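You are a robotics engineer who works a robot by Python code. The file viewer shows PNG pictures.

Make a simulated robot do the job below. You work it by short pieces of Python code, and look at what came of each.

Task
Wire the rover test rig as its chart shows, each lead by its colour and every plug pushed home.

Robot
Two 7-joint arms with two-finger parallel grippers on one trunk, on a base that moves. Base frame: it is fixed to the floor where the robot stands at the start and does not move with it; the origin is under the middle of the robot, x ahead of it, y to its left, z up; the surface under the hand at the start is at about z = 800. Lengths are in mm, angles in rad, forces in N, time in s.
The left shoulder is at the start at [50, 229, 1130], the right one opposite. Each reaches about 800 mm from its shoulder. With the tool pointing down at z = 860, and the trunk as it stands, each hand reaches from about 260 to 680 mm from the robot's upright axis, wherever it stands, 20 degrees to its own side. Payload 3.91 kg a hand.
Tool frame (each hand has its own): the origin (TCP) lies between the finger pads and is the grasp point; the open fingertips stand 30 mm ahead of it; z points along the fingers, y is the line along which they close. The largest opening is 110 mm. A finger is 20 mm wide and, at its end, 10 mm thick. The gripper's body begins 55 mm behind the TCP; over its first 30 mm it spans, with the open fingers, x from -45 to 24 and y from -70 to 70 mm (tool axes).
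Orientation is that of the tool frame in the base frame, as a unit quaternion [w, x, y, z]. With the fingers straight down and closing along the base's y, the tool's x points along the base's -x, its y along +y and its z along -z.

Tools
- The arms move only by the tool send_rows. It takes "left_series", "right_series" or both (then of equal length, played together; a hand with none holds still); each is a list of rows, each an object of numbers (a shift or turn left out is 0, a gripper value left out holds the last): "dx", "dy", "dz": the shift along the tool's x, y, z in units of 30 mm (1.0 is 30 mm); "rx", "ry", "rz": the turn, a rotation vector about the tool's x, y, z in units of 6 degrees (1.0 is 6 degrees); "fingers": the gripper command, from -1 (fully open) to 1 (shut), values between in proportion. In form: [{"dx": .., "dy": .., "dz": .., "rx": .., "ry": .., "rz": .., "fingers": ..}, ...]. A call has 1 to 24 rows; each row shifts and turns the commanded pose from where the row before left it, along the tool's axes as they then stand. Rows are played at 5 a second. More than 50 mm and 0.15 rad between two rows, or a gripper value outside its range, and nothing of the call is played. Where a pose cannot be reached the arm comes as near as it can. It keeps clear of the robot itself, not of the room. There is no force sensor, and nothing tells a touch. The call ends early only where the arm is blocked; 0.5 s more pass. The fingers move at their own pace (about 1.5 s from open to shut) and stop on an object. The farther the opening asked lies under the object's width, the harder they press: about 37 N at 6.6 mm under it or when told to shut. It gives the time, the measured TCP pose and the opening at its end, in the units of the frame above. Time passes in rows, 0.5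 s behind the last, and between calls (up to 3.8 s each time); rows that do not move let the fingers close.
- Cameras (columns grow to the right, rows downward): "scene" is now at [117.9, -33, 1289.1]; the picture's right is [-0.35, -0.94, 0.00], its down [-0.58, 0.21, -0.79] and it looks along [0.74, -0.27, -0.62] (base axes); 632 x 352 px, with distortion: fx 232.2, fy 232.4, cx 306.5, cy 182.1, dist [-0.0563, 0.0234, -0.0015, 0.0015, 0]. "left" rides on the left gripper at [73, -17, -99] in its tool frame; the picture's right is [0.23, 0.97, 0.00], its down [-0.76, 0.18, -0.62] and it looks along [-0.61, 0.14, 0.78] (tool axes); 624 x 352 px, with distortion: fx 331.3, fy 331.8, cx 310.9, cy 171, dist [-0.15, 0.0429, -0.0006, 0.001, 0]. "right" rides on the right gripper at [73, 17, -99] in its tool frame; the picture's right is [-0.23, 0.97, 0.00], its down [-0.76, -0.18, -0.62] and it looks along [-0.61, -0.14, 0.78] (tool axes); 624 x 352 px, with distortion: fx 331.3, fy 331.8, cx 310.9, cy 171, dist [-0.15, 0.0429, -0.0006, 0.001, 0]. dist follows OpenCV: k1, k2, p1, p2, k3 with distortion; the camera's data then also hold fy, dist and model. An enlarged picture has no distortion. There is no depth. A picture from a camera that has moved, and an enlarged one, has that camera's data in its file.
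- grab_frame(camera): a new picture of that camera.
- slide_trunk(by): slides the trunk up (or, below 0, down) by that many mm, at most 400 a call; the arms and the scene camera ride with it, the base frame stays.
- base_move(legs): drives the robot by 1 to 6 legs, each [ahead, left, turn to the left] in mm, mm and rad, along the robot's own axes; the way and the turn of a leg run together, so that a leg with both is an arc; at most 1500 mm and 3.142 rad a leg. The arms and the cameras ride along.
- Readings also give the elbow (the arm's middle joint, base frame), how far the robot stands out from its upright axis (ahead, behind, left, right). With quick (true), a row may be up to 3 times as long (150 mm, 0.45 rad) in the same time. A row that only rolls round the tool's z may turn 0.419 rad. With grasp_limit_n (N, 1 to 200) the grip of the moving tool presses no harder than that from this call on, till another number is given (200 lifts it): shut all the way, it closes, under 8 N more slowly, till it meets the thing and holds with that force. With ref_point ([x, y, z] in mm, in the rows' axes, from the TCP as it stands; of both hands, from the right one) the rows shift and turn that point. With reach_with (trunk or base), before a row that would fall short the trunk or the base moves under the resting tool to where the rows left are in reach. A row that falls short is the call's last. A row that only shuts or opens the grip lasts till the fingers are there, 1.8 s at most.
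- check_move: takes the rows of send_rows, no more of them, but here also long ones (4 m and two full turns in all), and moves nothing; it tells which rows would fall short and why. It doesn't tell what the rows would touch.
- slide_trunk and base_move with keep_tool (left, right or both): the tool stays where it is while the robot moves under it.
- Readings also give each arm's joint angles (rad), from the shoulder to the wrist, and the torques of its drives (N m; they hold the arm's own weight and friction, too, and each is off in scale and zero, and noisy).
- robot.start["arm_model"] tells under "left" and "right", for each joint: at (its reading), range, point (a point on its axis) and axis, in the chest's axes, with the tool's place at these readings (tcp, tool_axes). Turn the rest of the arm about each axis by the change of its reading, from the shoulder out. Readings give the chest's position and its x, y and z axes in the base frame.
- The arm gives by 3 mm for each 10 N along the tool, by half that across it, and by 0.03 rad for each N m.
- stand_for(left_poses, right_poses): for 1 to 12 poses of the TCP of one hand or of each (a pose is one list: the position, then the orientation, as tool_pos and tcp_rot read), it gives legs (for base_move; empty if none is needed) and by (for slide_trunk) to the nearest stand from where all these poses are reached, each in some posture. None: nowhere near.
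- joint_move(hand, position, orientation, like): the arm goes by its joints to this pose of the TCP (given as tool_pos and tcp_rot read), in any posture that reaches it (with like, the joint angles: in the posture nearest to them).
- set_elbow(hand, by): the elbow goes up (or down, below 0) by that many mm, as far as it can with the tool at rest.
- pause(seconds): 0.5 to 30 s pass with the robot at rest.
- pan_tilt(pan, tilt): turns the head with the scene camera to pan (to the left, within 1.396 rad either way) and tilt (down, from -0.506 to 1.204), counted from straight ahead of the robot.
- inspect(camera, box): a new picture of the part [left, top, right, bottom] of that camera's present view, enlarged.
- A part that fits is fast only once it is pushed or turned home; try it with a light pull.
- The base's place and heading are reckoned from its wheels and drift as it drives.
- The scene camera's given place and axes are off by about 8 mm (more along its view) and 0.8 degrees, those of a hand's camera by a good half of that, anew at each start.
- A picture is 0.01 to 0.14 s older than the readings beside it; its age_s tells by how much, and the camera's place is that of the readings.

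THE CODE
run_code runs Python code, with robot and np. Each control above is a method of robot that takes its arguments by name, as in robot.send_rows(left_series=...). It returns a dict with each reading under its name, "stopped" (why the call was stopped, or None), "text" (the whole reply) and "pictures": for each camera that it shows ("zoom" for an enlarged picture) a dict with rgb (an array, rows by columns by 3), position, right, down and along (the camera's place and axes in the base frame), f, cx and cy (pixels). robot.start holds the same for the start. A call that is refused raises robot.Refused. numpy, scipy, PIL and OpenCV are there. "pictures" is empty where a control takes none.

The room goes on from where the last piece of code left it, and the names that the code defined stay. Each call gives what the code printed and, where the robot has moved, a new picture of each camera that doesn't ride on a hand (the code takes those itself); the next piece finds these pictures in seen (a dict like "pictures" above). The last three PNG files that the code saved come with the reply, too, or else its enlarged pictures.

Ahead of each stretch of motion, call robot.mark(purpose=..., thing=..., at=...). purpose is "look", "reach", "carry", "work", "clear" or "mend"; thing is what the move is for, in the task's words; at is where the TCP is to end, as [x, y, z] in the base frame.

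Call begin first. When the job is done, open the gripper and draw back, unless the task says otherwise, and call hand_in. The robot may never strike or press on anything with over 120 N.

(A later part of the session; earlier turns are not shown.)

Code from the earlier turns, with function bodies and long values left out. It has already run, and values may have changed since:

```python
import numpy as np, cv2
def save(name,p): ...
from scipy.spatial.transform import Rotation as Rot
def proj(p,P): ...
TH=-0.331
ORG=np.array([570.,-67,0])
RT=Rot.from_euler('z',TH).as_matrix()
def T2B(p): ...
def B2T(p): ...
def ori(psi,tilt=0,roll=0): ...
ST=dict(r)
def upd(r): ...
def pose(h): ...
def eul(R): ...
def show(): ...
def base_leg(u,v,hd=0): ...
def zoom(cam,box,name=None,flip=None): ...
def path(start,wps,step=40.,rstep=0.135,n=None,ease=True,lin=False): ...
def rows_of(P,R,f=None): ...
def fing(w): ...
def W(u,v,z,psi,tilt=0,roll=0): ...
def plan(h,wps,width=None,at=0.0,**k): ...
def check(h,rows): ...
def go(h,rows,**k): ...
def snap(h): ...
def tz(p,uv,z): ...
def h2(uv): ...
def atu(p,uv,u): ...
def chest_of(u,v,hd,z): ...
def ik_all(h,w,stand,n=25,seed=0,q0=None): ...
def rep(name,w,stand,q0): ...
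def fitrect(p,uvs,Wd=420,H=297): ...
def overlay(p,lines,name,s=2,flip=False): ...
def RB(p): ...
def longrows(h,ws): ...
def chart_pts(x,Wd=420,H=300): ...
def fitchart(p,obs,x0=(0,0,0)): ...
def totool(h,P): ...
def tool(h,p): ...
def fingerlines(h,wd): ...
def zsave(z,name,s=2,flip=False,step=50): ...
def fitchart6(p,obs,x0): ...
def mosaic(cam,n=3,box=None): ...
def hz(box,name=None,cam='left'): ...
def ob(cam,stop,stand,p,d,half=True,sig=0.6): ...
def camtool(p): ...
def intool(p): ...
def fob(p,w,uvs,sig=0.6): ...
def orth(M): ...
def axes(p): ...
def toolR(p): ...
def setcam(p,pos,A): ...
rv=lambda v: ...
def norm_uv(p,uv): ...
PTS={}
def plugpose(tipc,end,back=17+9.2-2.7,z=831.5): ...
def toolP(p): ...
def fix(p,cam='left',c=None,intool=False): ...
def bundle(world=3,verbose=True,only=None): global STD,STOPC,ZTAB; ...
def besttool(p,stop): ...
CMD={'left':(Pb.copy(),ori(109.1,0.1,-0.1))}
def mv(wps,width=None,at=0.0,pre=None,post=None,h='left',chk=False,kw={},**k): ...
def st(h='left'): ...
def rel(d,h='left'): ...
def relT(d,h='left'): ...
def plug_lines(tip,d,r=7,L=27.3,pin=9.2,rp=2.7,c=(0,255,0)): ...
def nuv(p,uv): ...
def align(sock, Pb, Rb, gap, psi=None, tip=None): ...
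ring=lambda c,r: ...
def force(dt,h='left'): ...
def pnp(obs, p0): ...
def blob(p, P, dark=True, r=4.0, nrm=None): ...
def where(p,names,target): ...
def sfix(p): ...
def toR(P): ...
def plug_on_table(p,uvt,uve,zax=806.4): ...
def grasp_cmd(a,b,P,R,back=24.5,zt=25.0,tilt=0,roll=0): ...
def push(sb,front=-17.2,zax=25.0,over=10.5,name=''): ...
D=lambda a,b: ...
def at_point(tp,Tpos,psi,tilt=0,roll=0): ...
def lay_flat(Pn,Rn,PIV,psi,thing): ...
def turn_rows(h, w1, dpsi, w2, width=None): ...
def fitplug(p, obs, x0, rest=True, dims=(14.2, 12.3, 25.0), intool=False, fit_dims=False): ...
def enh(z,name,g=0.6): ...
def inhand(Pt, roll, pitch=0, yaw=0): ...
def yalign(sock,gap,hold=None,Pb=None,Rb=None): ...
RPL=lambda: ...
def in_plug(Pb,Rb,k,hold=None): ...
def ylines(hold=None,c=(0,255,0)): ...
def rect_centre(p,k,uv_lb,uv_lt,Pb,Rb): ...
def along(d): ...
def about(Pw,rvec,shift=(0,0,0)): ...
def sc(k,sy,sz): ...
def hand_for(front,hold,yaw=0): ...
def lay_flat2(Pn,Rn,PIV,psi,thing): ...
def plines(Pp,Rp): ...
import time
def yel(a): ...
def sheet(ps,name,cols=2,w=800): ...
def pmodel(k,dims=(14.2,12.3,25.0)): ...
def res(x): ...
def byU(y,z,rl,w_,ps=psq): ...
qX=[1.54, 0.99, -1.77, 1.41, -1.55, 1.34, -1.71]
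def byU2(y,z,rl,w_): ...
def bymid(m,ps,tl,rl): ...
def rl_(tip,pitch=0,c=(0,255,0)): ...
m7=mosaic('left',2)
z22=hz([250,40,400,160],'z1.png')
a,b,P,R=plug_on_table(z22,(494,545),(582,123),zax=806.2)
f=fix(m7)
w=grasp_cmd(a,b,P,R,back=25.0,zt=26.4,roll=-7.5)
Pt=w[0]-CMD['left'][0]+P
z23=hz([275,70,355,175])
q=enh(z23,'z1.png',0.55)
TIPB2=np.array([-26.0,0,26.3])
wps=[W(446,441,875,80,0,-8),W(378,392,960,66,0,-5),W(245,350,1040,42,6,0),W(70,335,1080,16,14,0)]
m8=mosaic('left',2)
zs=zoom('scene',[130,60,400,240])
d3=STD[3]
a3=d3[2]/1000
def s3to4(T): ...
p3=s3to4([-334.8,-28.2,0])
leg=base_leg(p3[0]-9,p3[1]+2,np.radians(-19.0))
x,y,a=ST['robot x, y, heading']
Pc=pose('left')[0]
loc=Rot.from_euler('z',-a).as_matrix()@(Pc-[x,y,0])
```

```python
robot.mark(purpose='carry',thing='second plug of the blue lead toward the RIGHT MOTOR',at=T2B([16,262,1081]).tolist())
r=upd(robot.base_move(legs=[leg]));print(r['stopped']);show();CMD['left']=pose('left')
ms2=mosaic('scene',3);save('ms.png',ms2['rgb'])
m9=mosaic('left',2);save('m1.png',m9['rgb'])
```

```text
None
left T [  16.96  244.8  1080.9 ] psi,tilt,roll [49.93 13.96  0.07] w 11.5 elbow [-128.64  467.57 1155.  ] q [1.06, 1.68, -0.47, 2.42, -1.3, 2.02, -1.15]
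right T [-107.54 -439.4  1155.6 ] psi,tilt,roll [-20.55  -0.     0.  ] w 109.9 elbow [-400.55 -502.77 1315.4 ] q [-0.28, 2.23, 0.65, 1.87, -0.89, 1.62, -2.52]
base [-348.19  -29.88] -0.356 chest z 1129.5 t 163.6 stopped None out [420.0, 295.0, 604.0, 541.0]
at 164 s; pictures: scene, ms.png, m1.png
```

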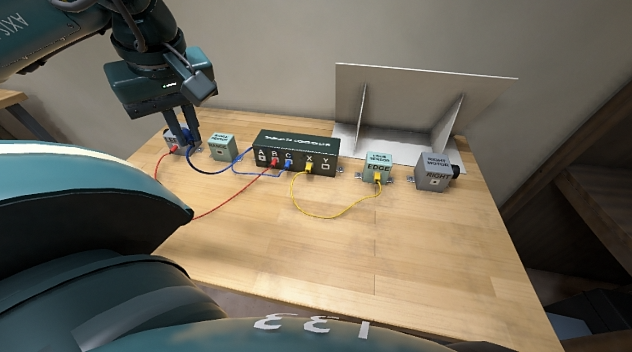

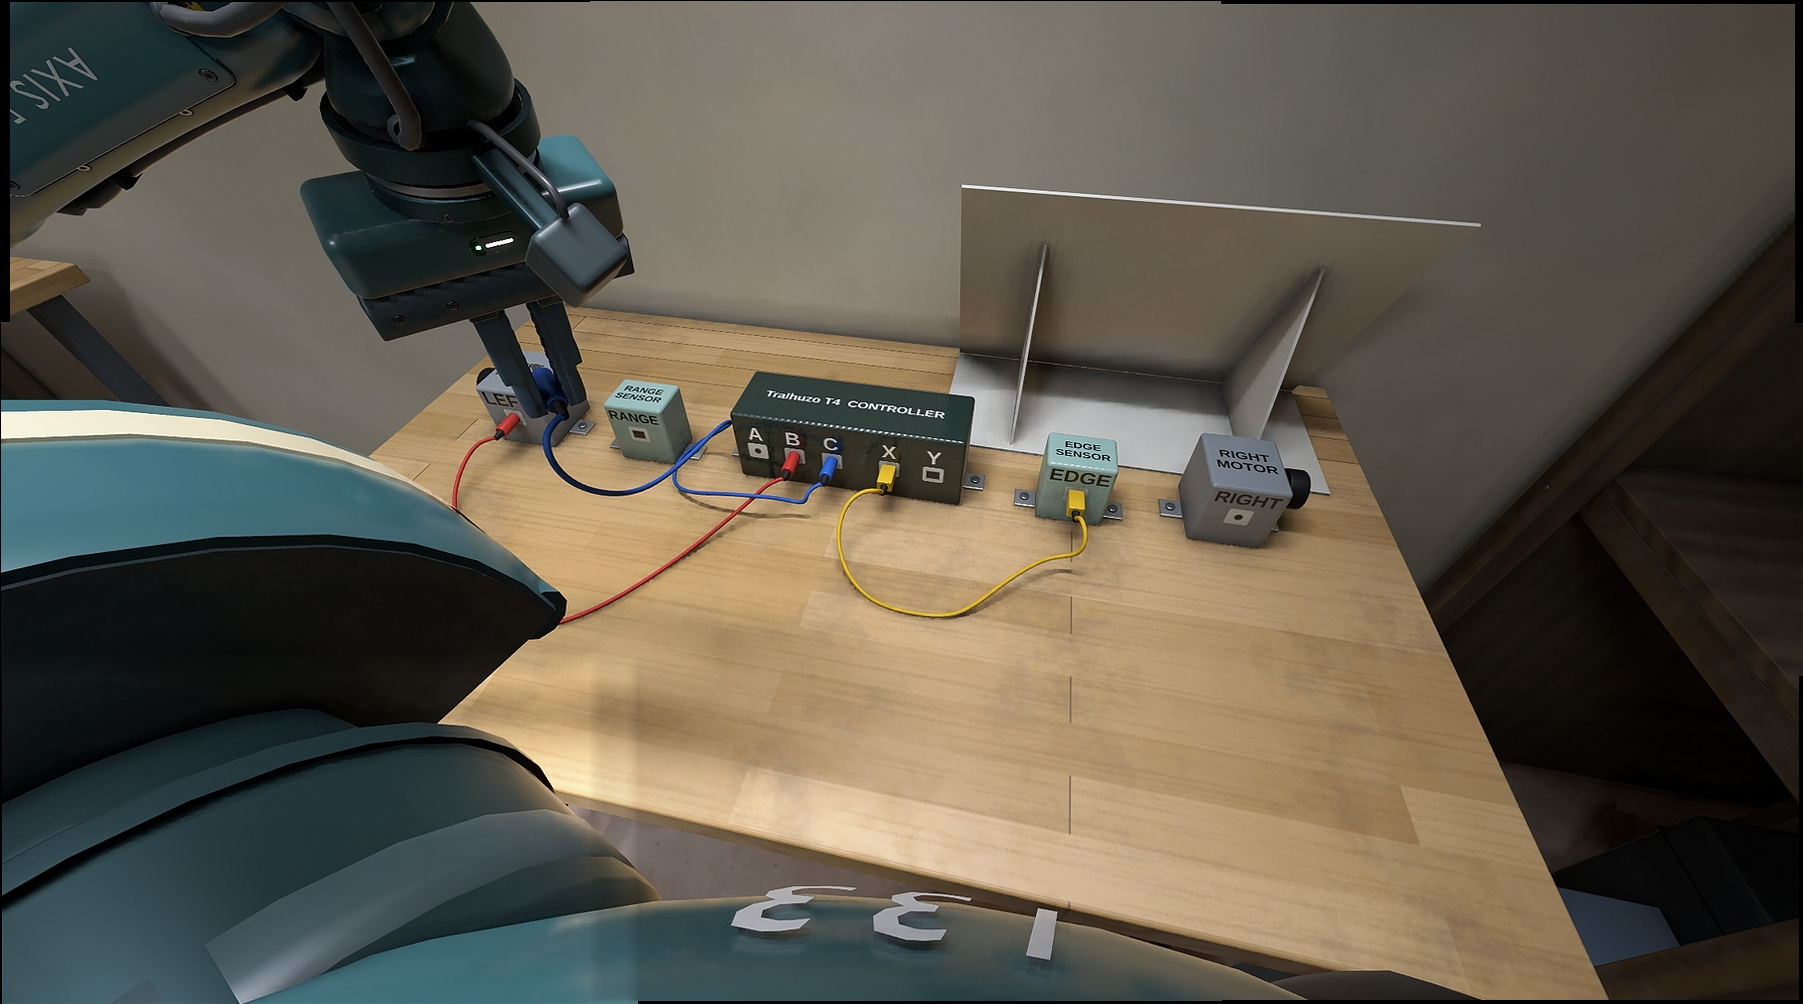

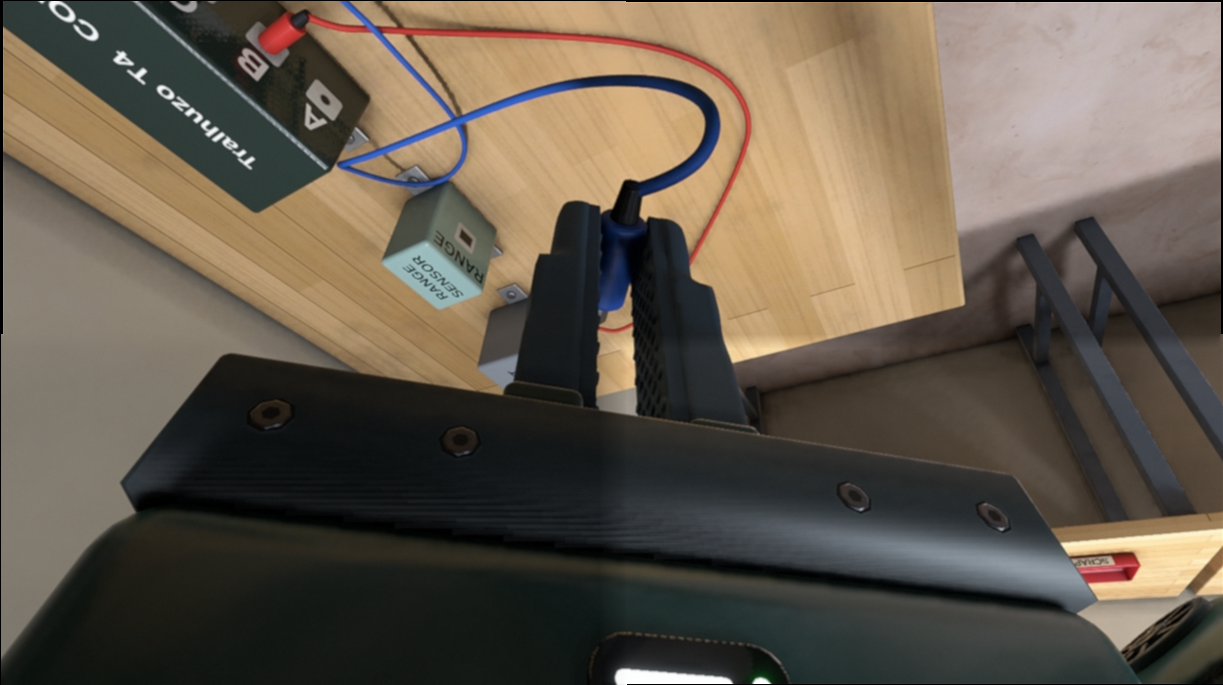

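```python
s1=zoom('scene',[345,160,450,200]);s2=zoom('scene',[245,145,345,185]);s3=zoom('scene',[195,130,255,165])
enh(s1,'zA.png',0.8);enh(s2,'zB.png',0.8);enh(s3,'zC.png',0.8)
for z_,ks in((s1,['sEL','sER','sRL','RM']),(s2,['A','Y','sCR']),(s3,['G','sLR','sGR'])):
    print([(k,(proj(sfix(z_),PTS[k])*2+.5).round()) for k in ks])
```

```text
[('sEL', array([ 85., 266.])), ('sER', array([460., 315.])), ('sRL', array([702., 303.])), ('RM', array([986., 344.]))]
[('A', array([136., 265.])), ('Y', array([934., 363.])), ('sCR', array([1131.,  381.]))]
[('G', array([395., 457.])), ('sLR', array([-10., 398.])), ('sGR', array([800., 564.]))]
at 164 s; pictures: zA.png, zB.png, zC.png
```

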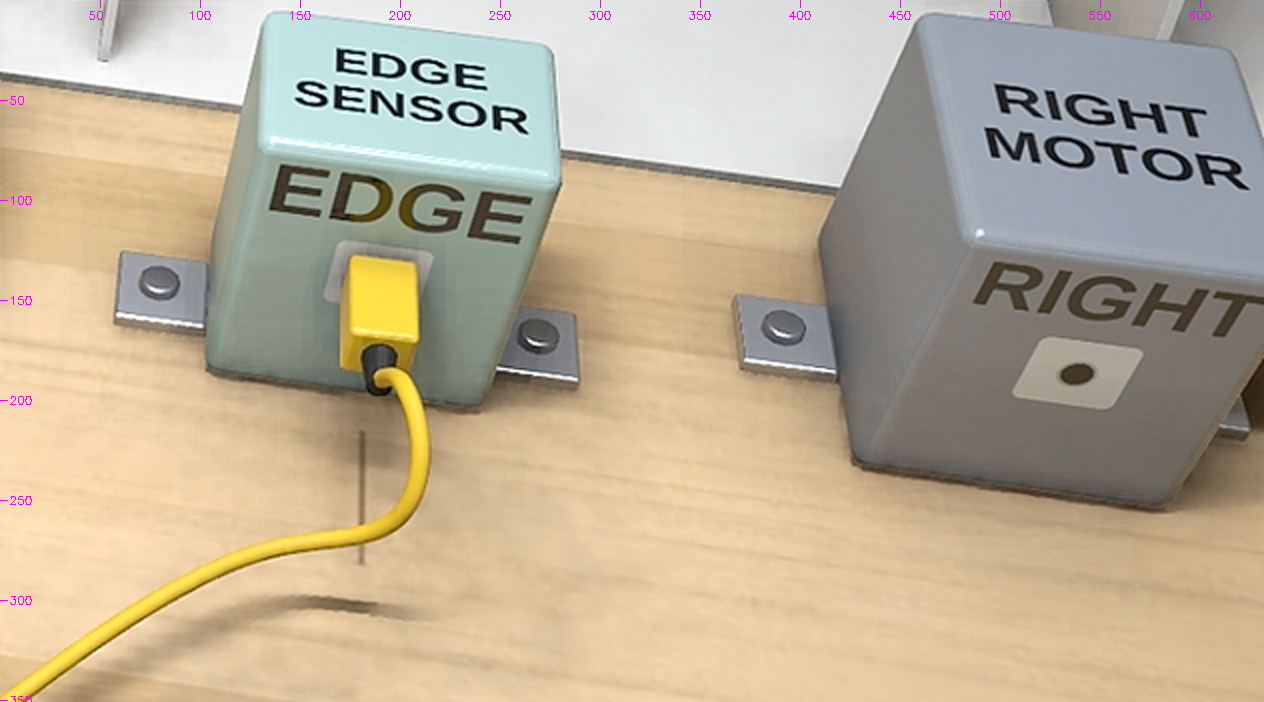

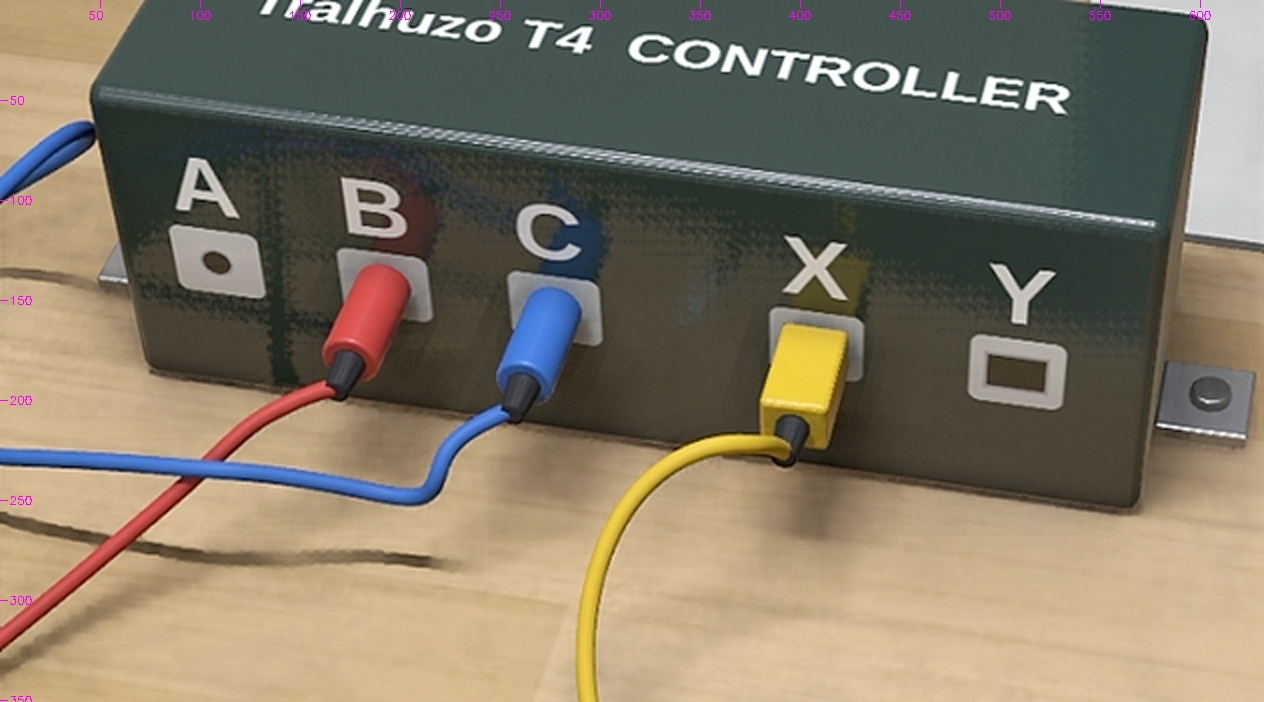

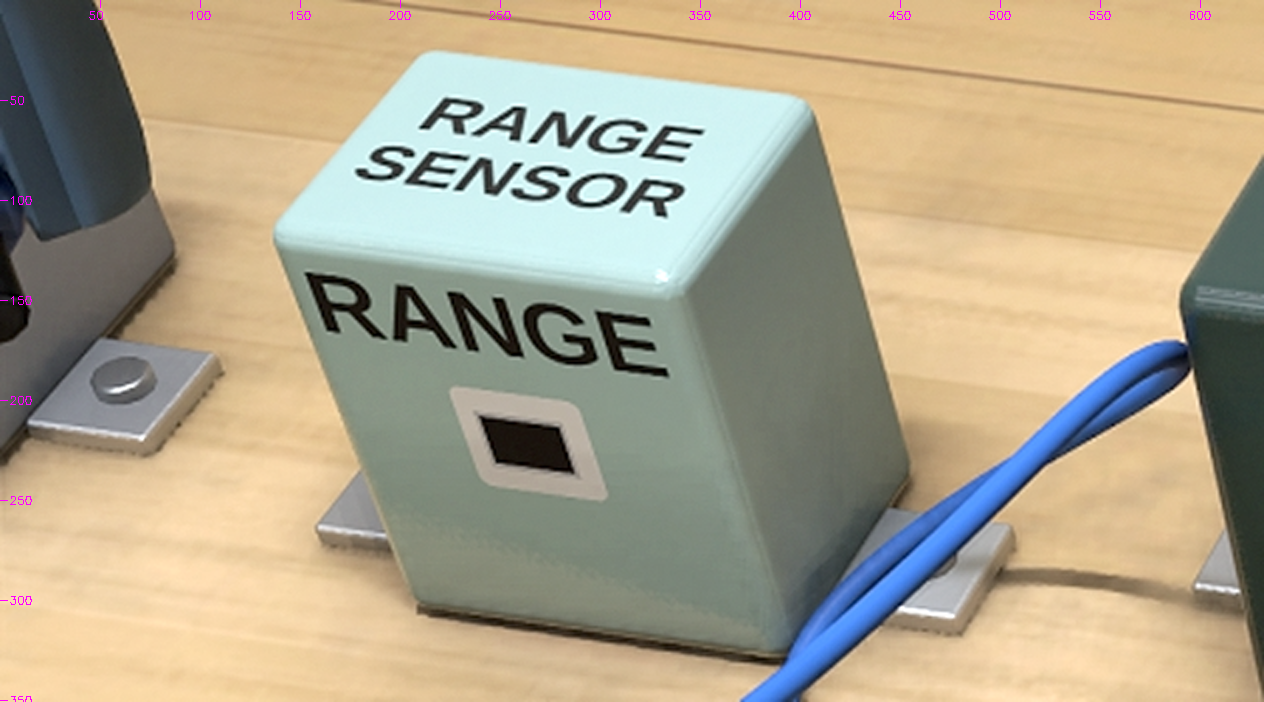

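```python
PTS4={k:v.copy() for k,v in PTS.items()};STD4=dict(STD)
ob('scene','s50',5,s1,dict(sEL=(159,279),sER=(538,333),sRL=(784,324),RM=(1076,374)))
ob('scene','s50',5,s2,dict(A=(216,263),Y=(1017,373),sCR=(1211,390)))
ob('scene','s50',5,s3,dict(G=(528,444),sLR=(124,375)))
ob('left','50',5,m9,dict(G=(466,238),A=(324,100),sLR=(513,294)),half=False,sig=1.0)
t0=time.time();bundle(world=5,only=['A','B','C','X','Y','E','RM','G','LM','sER','sRL','sEL']);print(time.time()-t0)
dd=RT.T@(PTS['A']-PTS['Y']);PSI=np.degrees(np.arctan2(dd[1],dd[0]))-90;print('PSI',PSI)
```

```text
cost 93.3 table z 799.87 +- 0.72 finger [-0.18  0.99 -0.18] stands {3: array([-4.74, -0.16,  3.19]), 4: array([ 3.33, 13.05, 19.47])}
left [ -2.06   0.61  -9.04 -17.49   5.07   3.08] +- [0.2  0.34 0.64 1.53 1.13 1.14]
scene [-0.   -0.29  5.   -6.62 -8.27 -1.33] +- [1.44 1.51 1.09 1.99 1.81 1.24]
A [235.23 240.42 839.49] +- [1.01 0.91 0.69]
B [236.79 200.36 839.41] +- [1.01 0.92 0.7 ]
C [238.34 160.32 839.25] +- [1.03 0.91 0.69]
E [247.81 -84.3  839.49] +- [1.38 1.15 0.72]
G [230.32 375.47 839.68] +- [1.03 0.94 0.66]
LM [224.7  525.1  839.48] +- [1.17 0.97 0.72]
RM [ 253.27 -233.98  839.46] +- [1.47 1.22 0.72]
X [240.71 100.15 839.77] +- [1.07 0.93 0.69]
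Y [242.49  55.49 839.45] +- [1.11 0.95 0.7 ]
sEL [271.51 -38.24 805.45] +- [1.25 1.01 0.72]
sER [ 274.66 -128.29  805.38] +- [1.32 1.05 0.7 ]
sRL [ 291.96 -185.51  805.4 ] +- [1.4  1.09 0.7 ]
   big ('left', '4', 'b1e', [1.1, -2.6])
   big ('finger', [-10.0, 55.25, 30.0], [-0.3, 4.7])
   big ('finger', [-10.0, 14.0, 30.0], [0.9, -3.5])
3.9022319316864014
PSI 2.24835675989074
at 164 s; pictures: none, as the robot has not moved
```

```python
S5_=(-348.2,-29.9,-20.4,1130)
for rl in(-10,-14,-18): rep(f'RM roll {rl}',at_point([-16.6,0,26.3],B2T(PTS['RM'])+[11,0,0],PSI,0,rl),S5_,qX)
wps=[W(8,130,1085,33,13),W(30,-20,1060,16,9,-4),W(85,-150,990,6,4,-9)]
robot.mark(purpose='carry',thing='second plug of the blue lead to the RIGHT MOTOR',at=wps[-1][0].tolist())
r=mv(wps,step=40,chk=True);st()
zs=zoom('scene',[190,110,470,260]);enh(zs,'zs.png',0.8)
```

```text
RM roll -10 [([1.43, -0.03, -1.57, 0.55, -1.55, 1.31, -2.18], [55.0, 32.0, 1088.0], np.float64(0.37))]
RM roll -14 [([1.42, 0.05, -1.54, 0.67, -1.55, 1.26, -2.14], [64.0, 55.0, 1083.0], np.float64(0.45))]
RM roll -18 [([1.4, 0.11, -1.52, 0.77, -1.55, 1.2, -2.13], [70.0, 75.0, 1078.0], np.float64(0.51))]
13 left hand would fall short: row 11, 12, 13 (row 11: joint 1, 2 at its end (1 is at the shoulder); short by 30.0 mm and 0.035 rad; another posture of the arm reaches the last pose; with reach_with the robot looks for a place from which the rows are in reach)
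left T [  16.96  244.8  1080.9 ] [49.93 13.96  0.07] err [0. 0. 0.] w 11.5 elbow [-129.  468. 1155.] q [1.06, 1.68, -0.47, 2.42, -1.3, 2.02, -1.15] t 163.6 None
at 164 s; pictures: scene, zs.png
```

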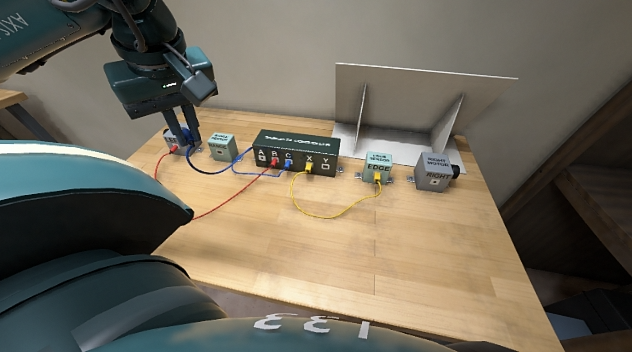

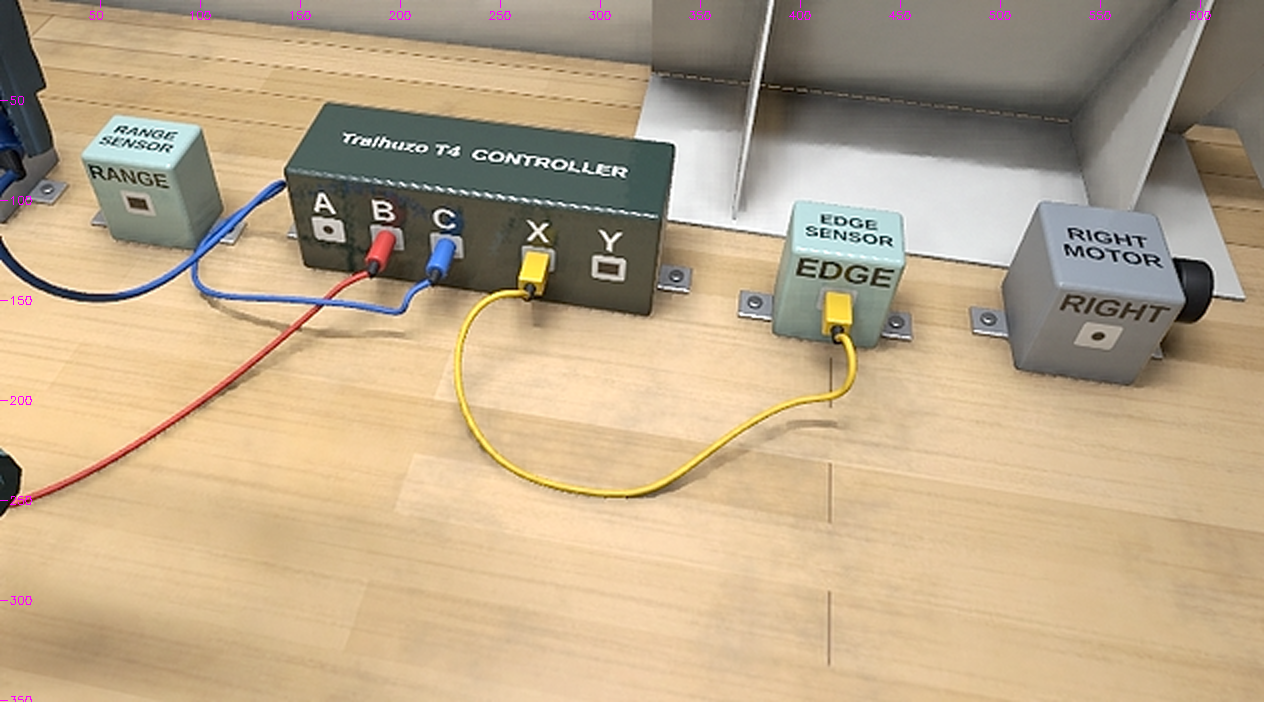

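```python
RL=-13
Rt=ori(PSI,0,RL);wvR=(PTS['RM']-RPL()[:,0]*12-Rt@TIPB2,Rt);print(B2T(wvR[0]))
cands={
 'a':[W(25,170,1020,35,12),W(40,20,975,18,8,-4),W(85,-150,950,6,4,-9)],
 'b':[W(15,160,1040,35,12),W(25,10,1000,18,8,-4),W(80,-150,965,6,4,-9)],
 'c':[W(30,190,990,38,10),W(45,30,950,18,6,-4),W(90,-150,935,6,4,-9)],
 'd':[W(50,150,1050,35,10),W(75,0,1010,18,6,-4),W(105,-150,965,6,4,-9)]}
for k,c in cands.items():
    print(k,end=' ');mv(c+[W(175,-226,890,PSI,0,RL),wvR],step=45,chk='only')
```

```text
[ 215.07 -229.56  865.09]
a 16 every row is in reach
b 16 left hand would fall short: row 10, 11, 12, 13, 14, 15 (row 10: joint 1, 2 at its end (1 is at the shoulder); short by 43.0 mm and 0.052 rad; another posture of the arm reaches the last pose; with reach_with the robot looks for a place from which the rows are in reach)
c 16 every row is in reach
d 15 left hand would fall short: row 9, 10, 11, 12, 13, 14 (row 9: joint 1, 2 at its end (1 is at the shoulder); short by 14.0 mm and 0.017 rad; another posture of the arm reaches the last pose; with reach_with the robot looks for a place from which the rows are in reach)
at 164 s; pictures: scene
```

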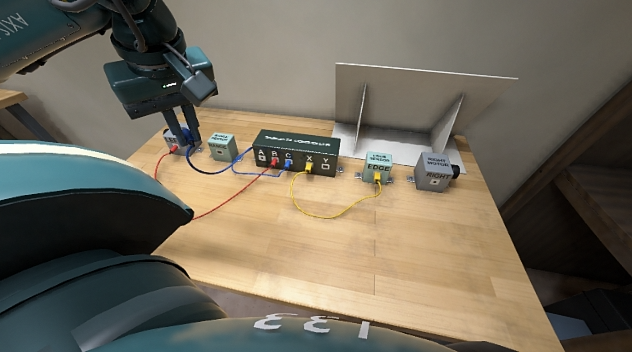

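```python
wps=[W(20,190,992,38,10),W(24,30,952,18,6,-4),W(80,-150,935,6,4,-9)]
robot.mark(purpose='carry',thing='second plug of the blue lead to the RIGHT MOTOR',at=wps[-1][0].tolist())
r=mv(wps,step=40,chk=True);st()
zs=zoom('scene',[190,110,470,260]);enh(zs,'zs.png',0.8)
m10=mosaic('left',2);save('m1.png',m10['rgb'])
```

```text
13 left hand would fall short: row 3 (row 3: joint 4 at its end (1 is at the shoulder); short by 20.0 mm and 0.035 rad; another posture of the arm reaches the last pose; with reach_with the robot looks for a place from which the rows are in reach)
left T [  16.96  244.8  1080.9 ] [49.93 13.96  0.07] err [0. 0. 0.] w 11.5 elbow [-129.  468. 1155.] q [1.06, 1.68, -0.47, 2.42, -1.3, 2.02, -1.15] t 163.6 None
at 164 s; pictures: scene, zs.png, m1.png
```

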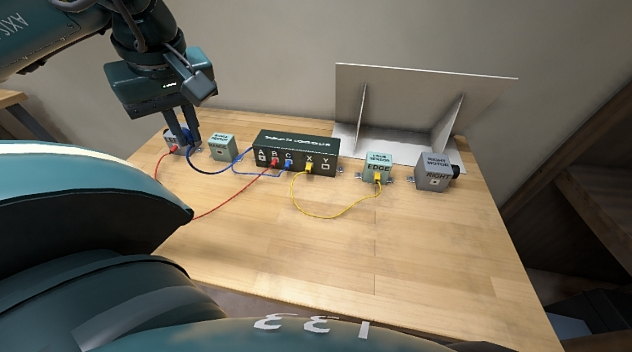

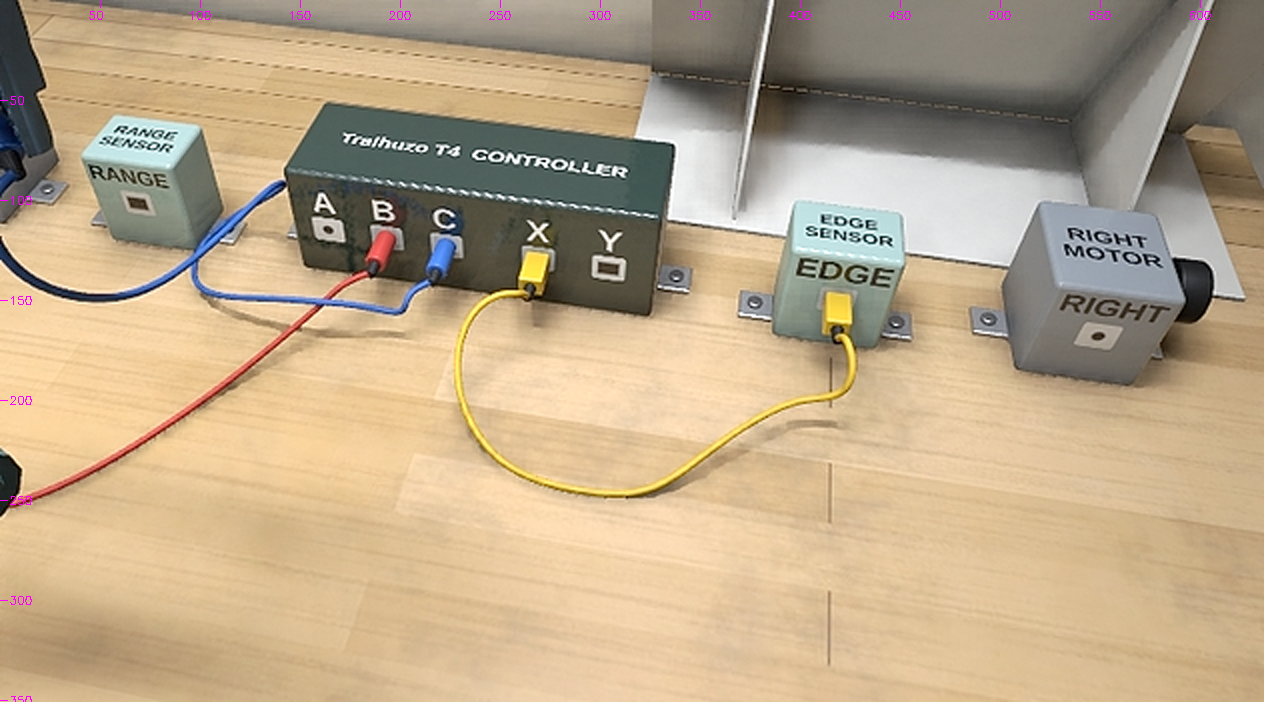

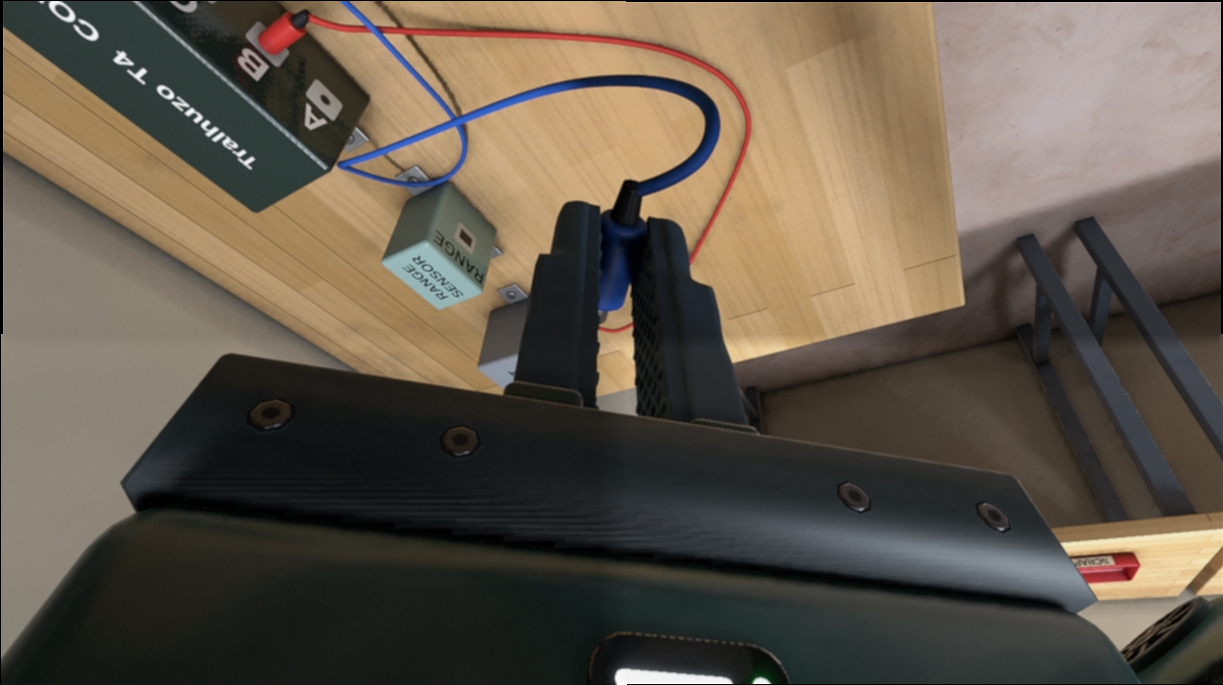

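```python
wps=[W(38,190,992,38,5),W(38,30,952,18,2,-4),W(85,-150,935,6,0,-9)]
mv(wps+[W(175,-226,890,PSI,0,RL),wvR],step=45,chk='only')
robot.mark(purpose='carry',thing='second plug of the blue lead to the RIGHT MOTOR',at=wps[-1][0].tolist())
r=mv(wps,step=40,chk=True);st()
if r:
    zs=zoom('scene',[190,110,470,260]);enh(zs,'zs.png',0.8)
    m10=mosaic('left',2);save('m1.png',m10['rgb'])
```

```text
16 every row is in reach
13 every row is in reach
left T [  84.25 -150.7   934.3 ] [ 5.96 -0.03 -8.89] err [-0.75 -0.7  -0.7 ] w 11.5 elbow [  80.  171. 1050.] q [1.28, 0.4, -1.23, 1.75, -1.83, 1.68, -1.41] t 166.7 None
at 167 s; pictures: scene, zs.png, m1.png
```

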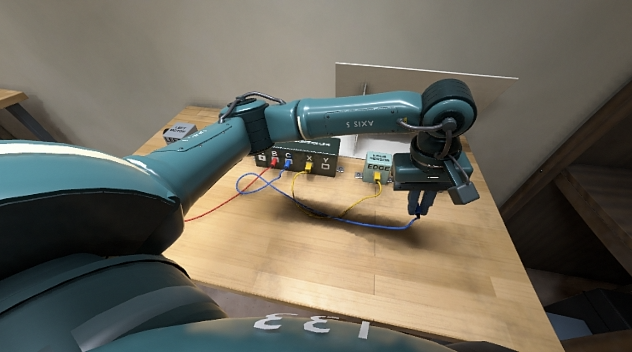

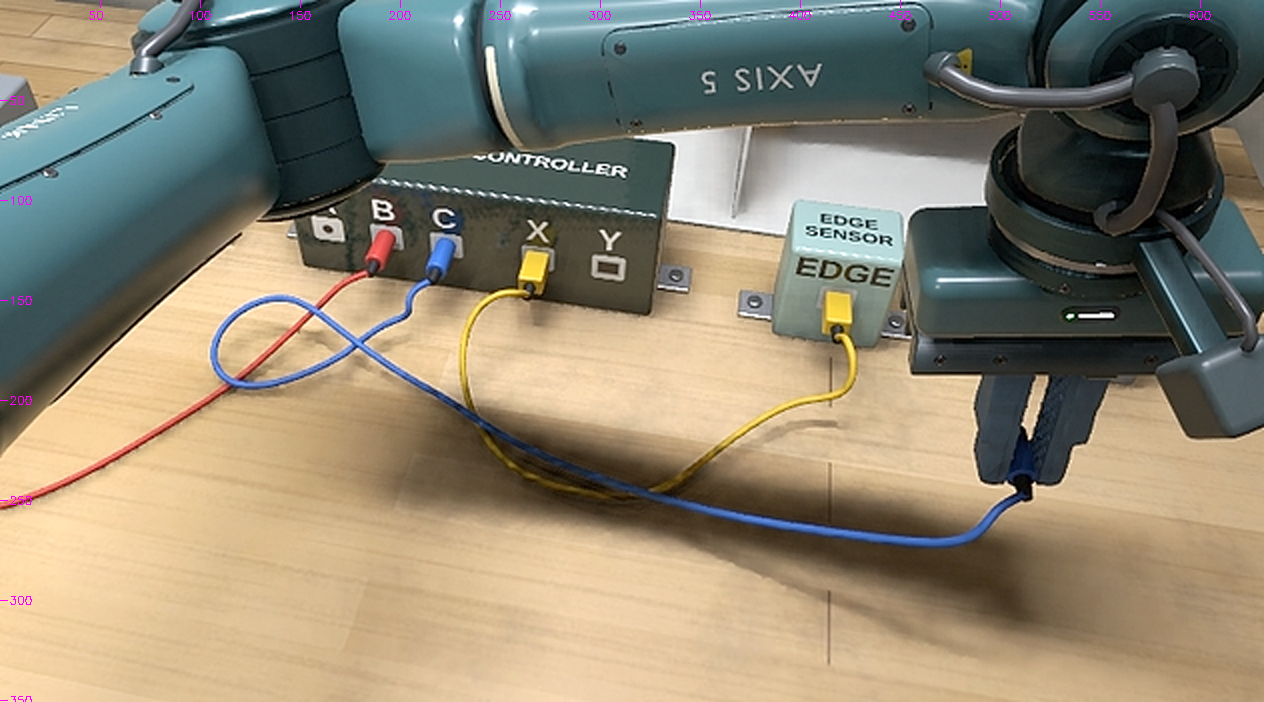

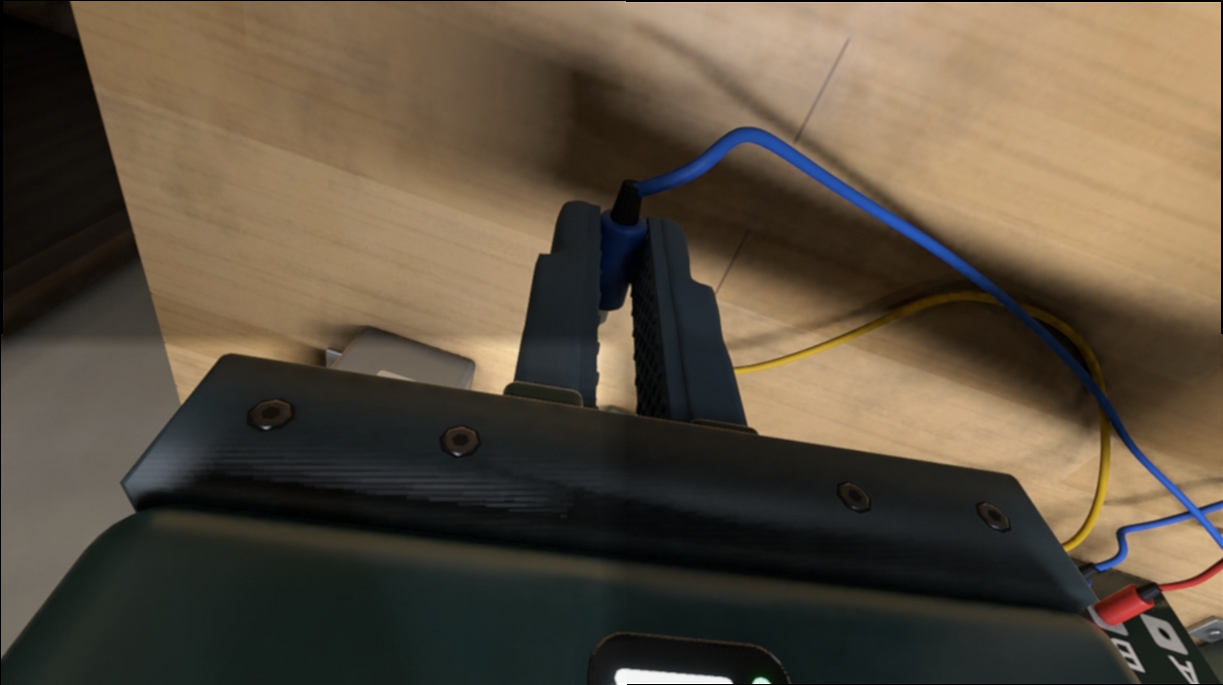

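```python
wps=[W(175,-226,886,PSI,0,RL),wvR]
robot.mark(purpose='carry',thing='second plug of the blue lead to the RIGHT MOTOR socket',at=wvR[0].tolist())
r=mv(wps,step=32,chk=True);st();tq0=np.array(ST['left_joint torques'])
m11=mosaic('left',2);save('m1.png',m11['rgb'])
z24=hz([270,90,350,195]);q=enh(z24,'z1.png',0.55);overlay(fix(q,intool=True),rl_(TIPB2),'z1.png')
zs=zoom('scene',[190,110,470,260]);enh(zs,'zs.png',0.8)
```

```text
7 every row is in reach
left T [ 213.08 -228.35  862.3 ] [  2.4    0.13 -12.87] err [-1.99  1.21 -2.79] w 11.5 elbow [  64.   74. 1049.] q [1.29, 0.09, -1.28, 0.89, -1.87, 1.39, -2.0] t 168.4 None
at 168 s; pictures: scene, m1.png, z1.png, zs.png
```

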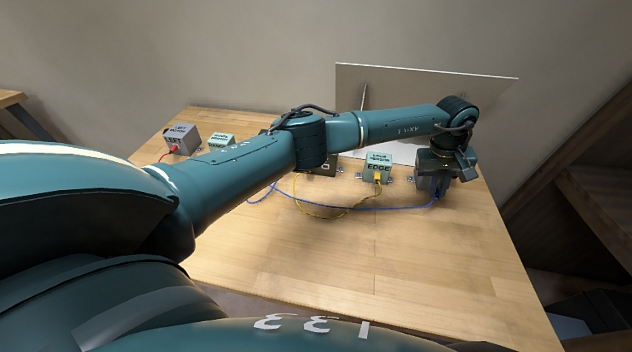

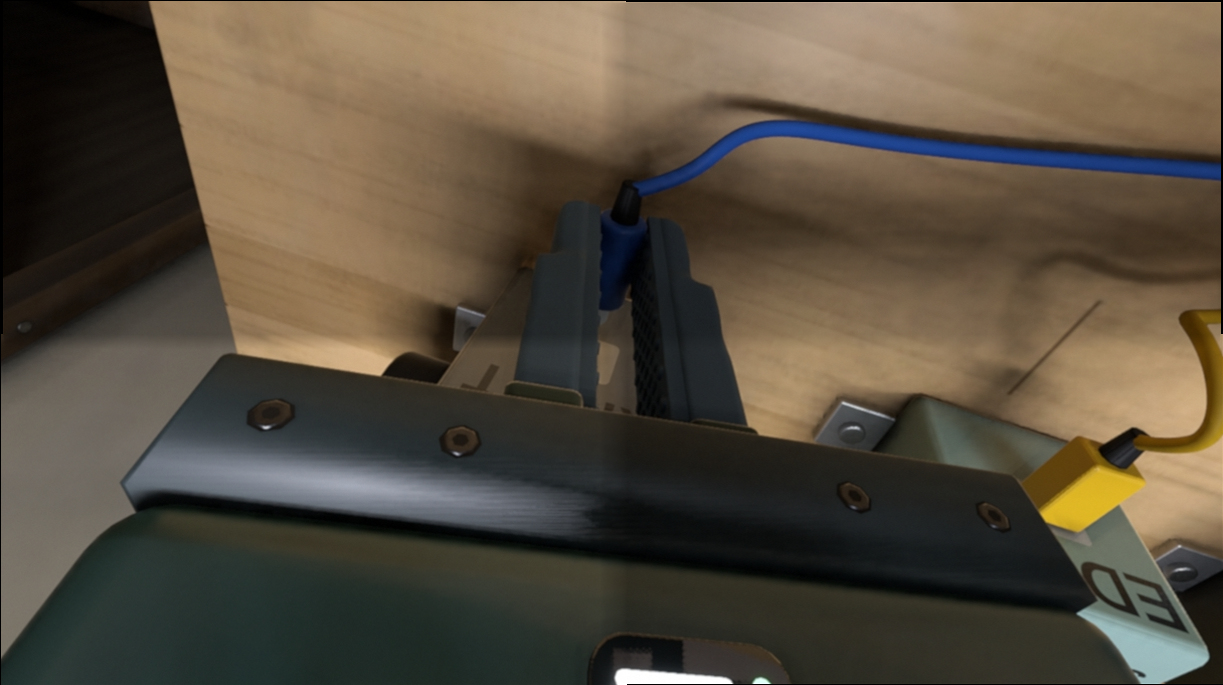

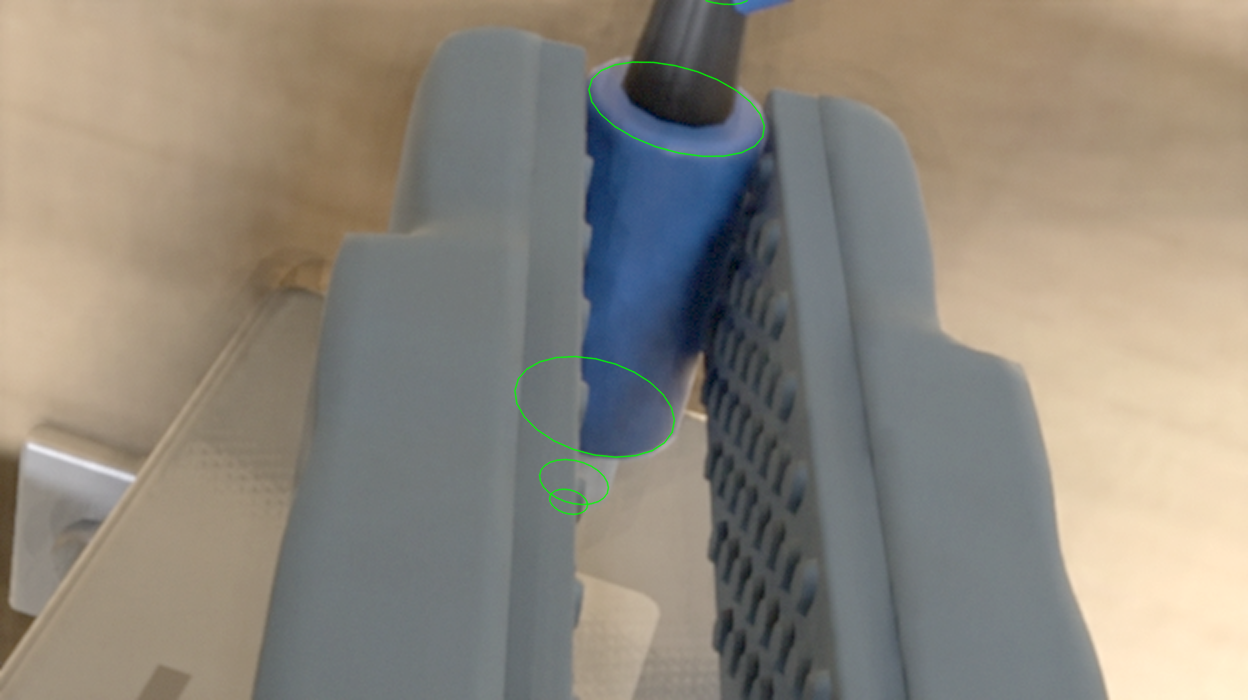

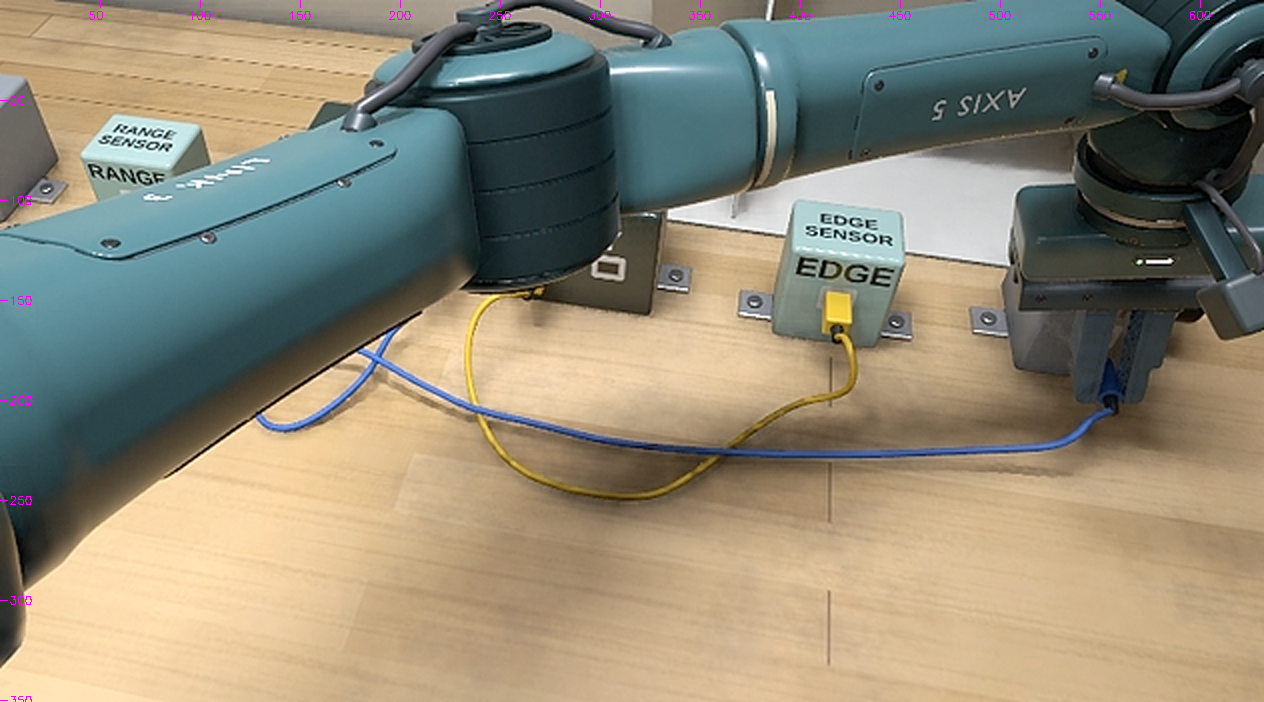

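```python
r=robot.grab_frame(camera='left');print([k for k in r.keys()]);upd(r);st()
zA=hz([400,190,480,240]);zB=hz([545,255,624,305]);z25=hz([285,150,340,205])
enh(zA,'zA.png',0.7);enh(zB,'zB.png',0.6);enh(z25,'zC.png',0.55)
print((proj(fix(zA),PTS['sER'])*2+.5).round(),(proj(fix(zB),PTS['sEL'])*2+.5).round(),(proj(fix(z25),PTS['RM'])*2+.5).round())
```

```text
['stopped', 'text', 'taken', 'pictures']
left T [ 213.08 -228.35  862.3 ] [  2.4    0.13 -12.87] err [-1.99  1.21 -2.79] w 11.5 elbow [  64.   74. 1049.] q [1.29, 0.09, -1.28, 0.89, -1.87, 1.39, -2.0] t 168.4 None
[705. 563.] [258. 170.] [368. 471.]
at 168 s; pictures: zA.png, zB.png, zC.png
```

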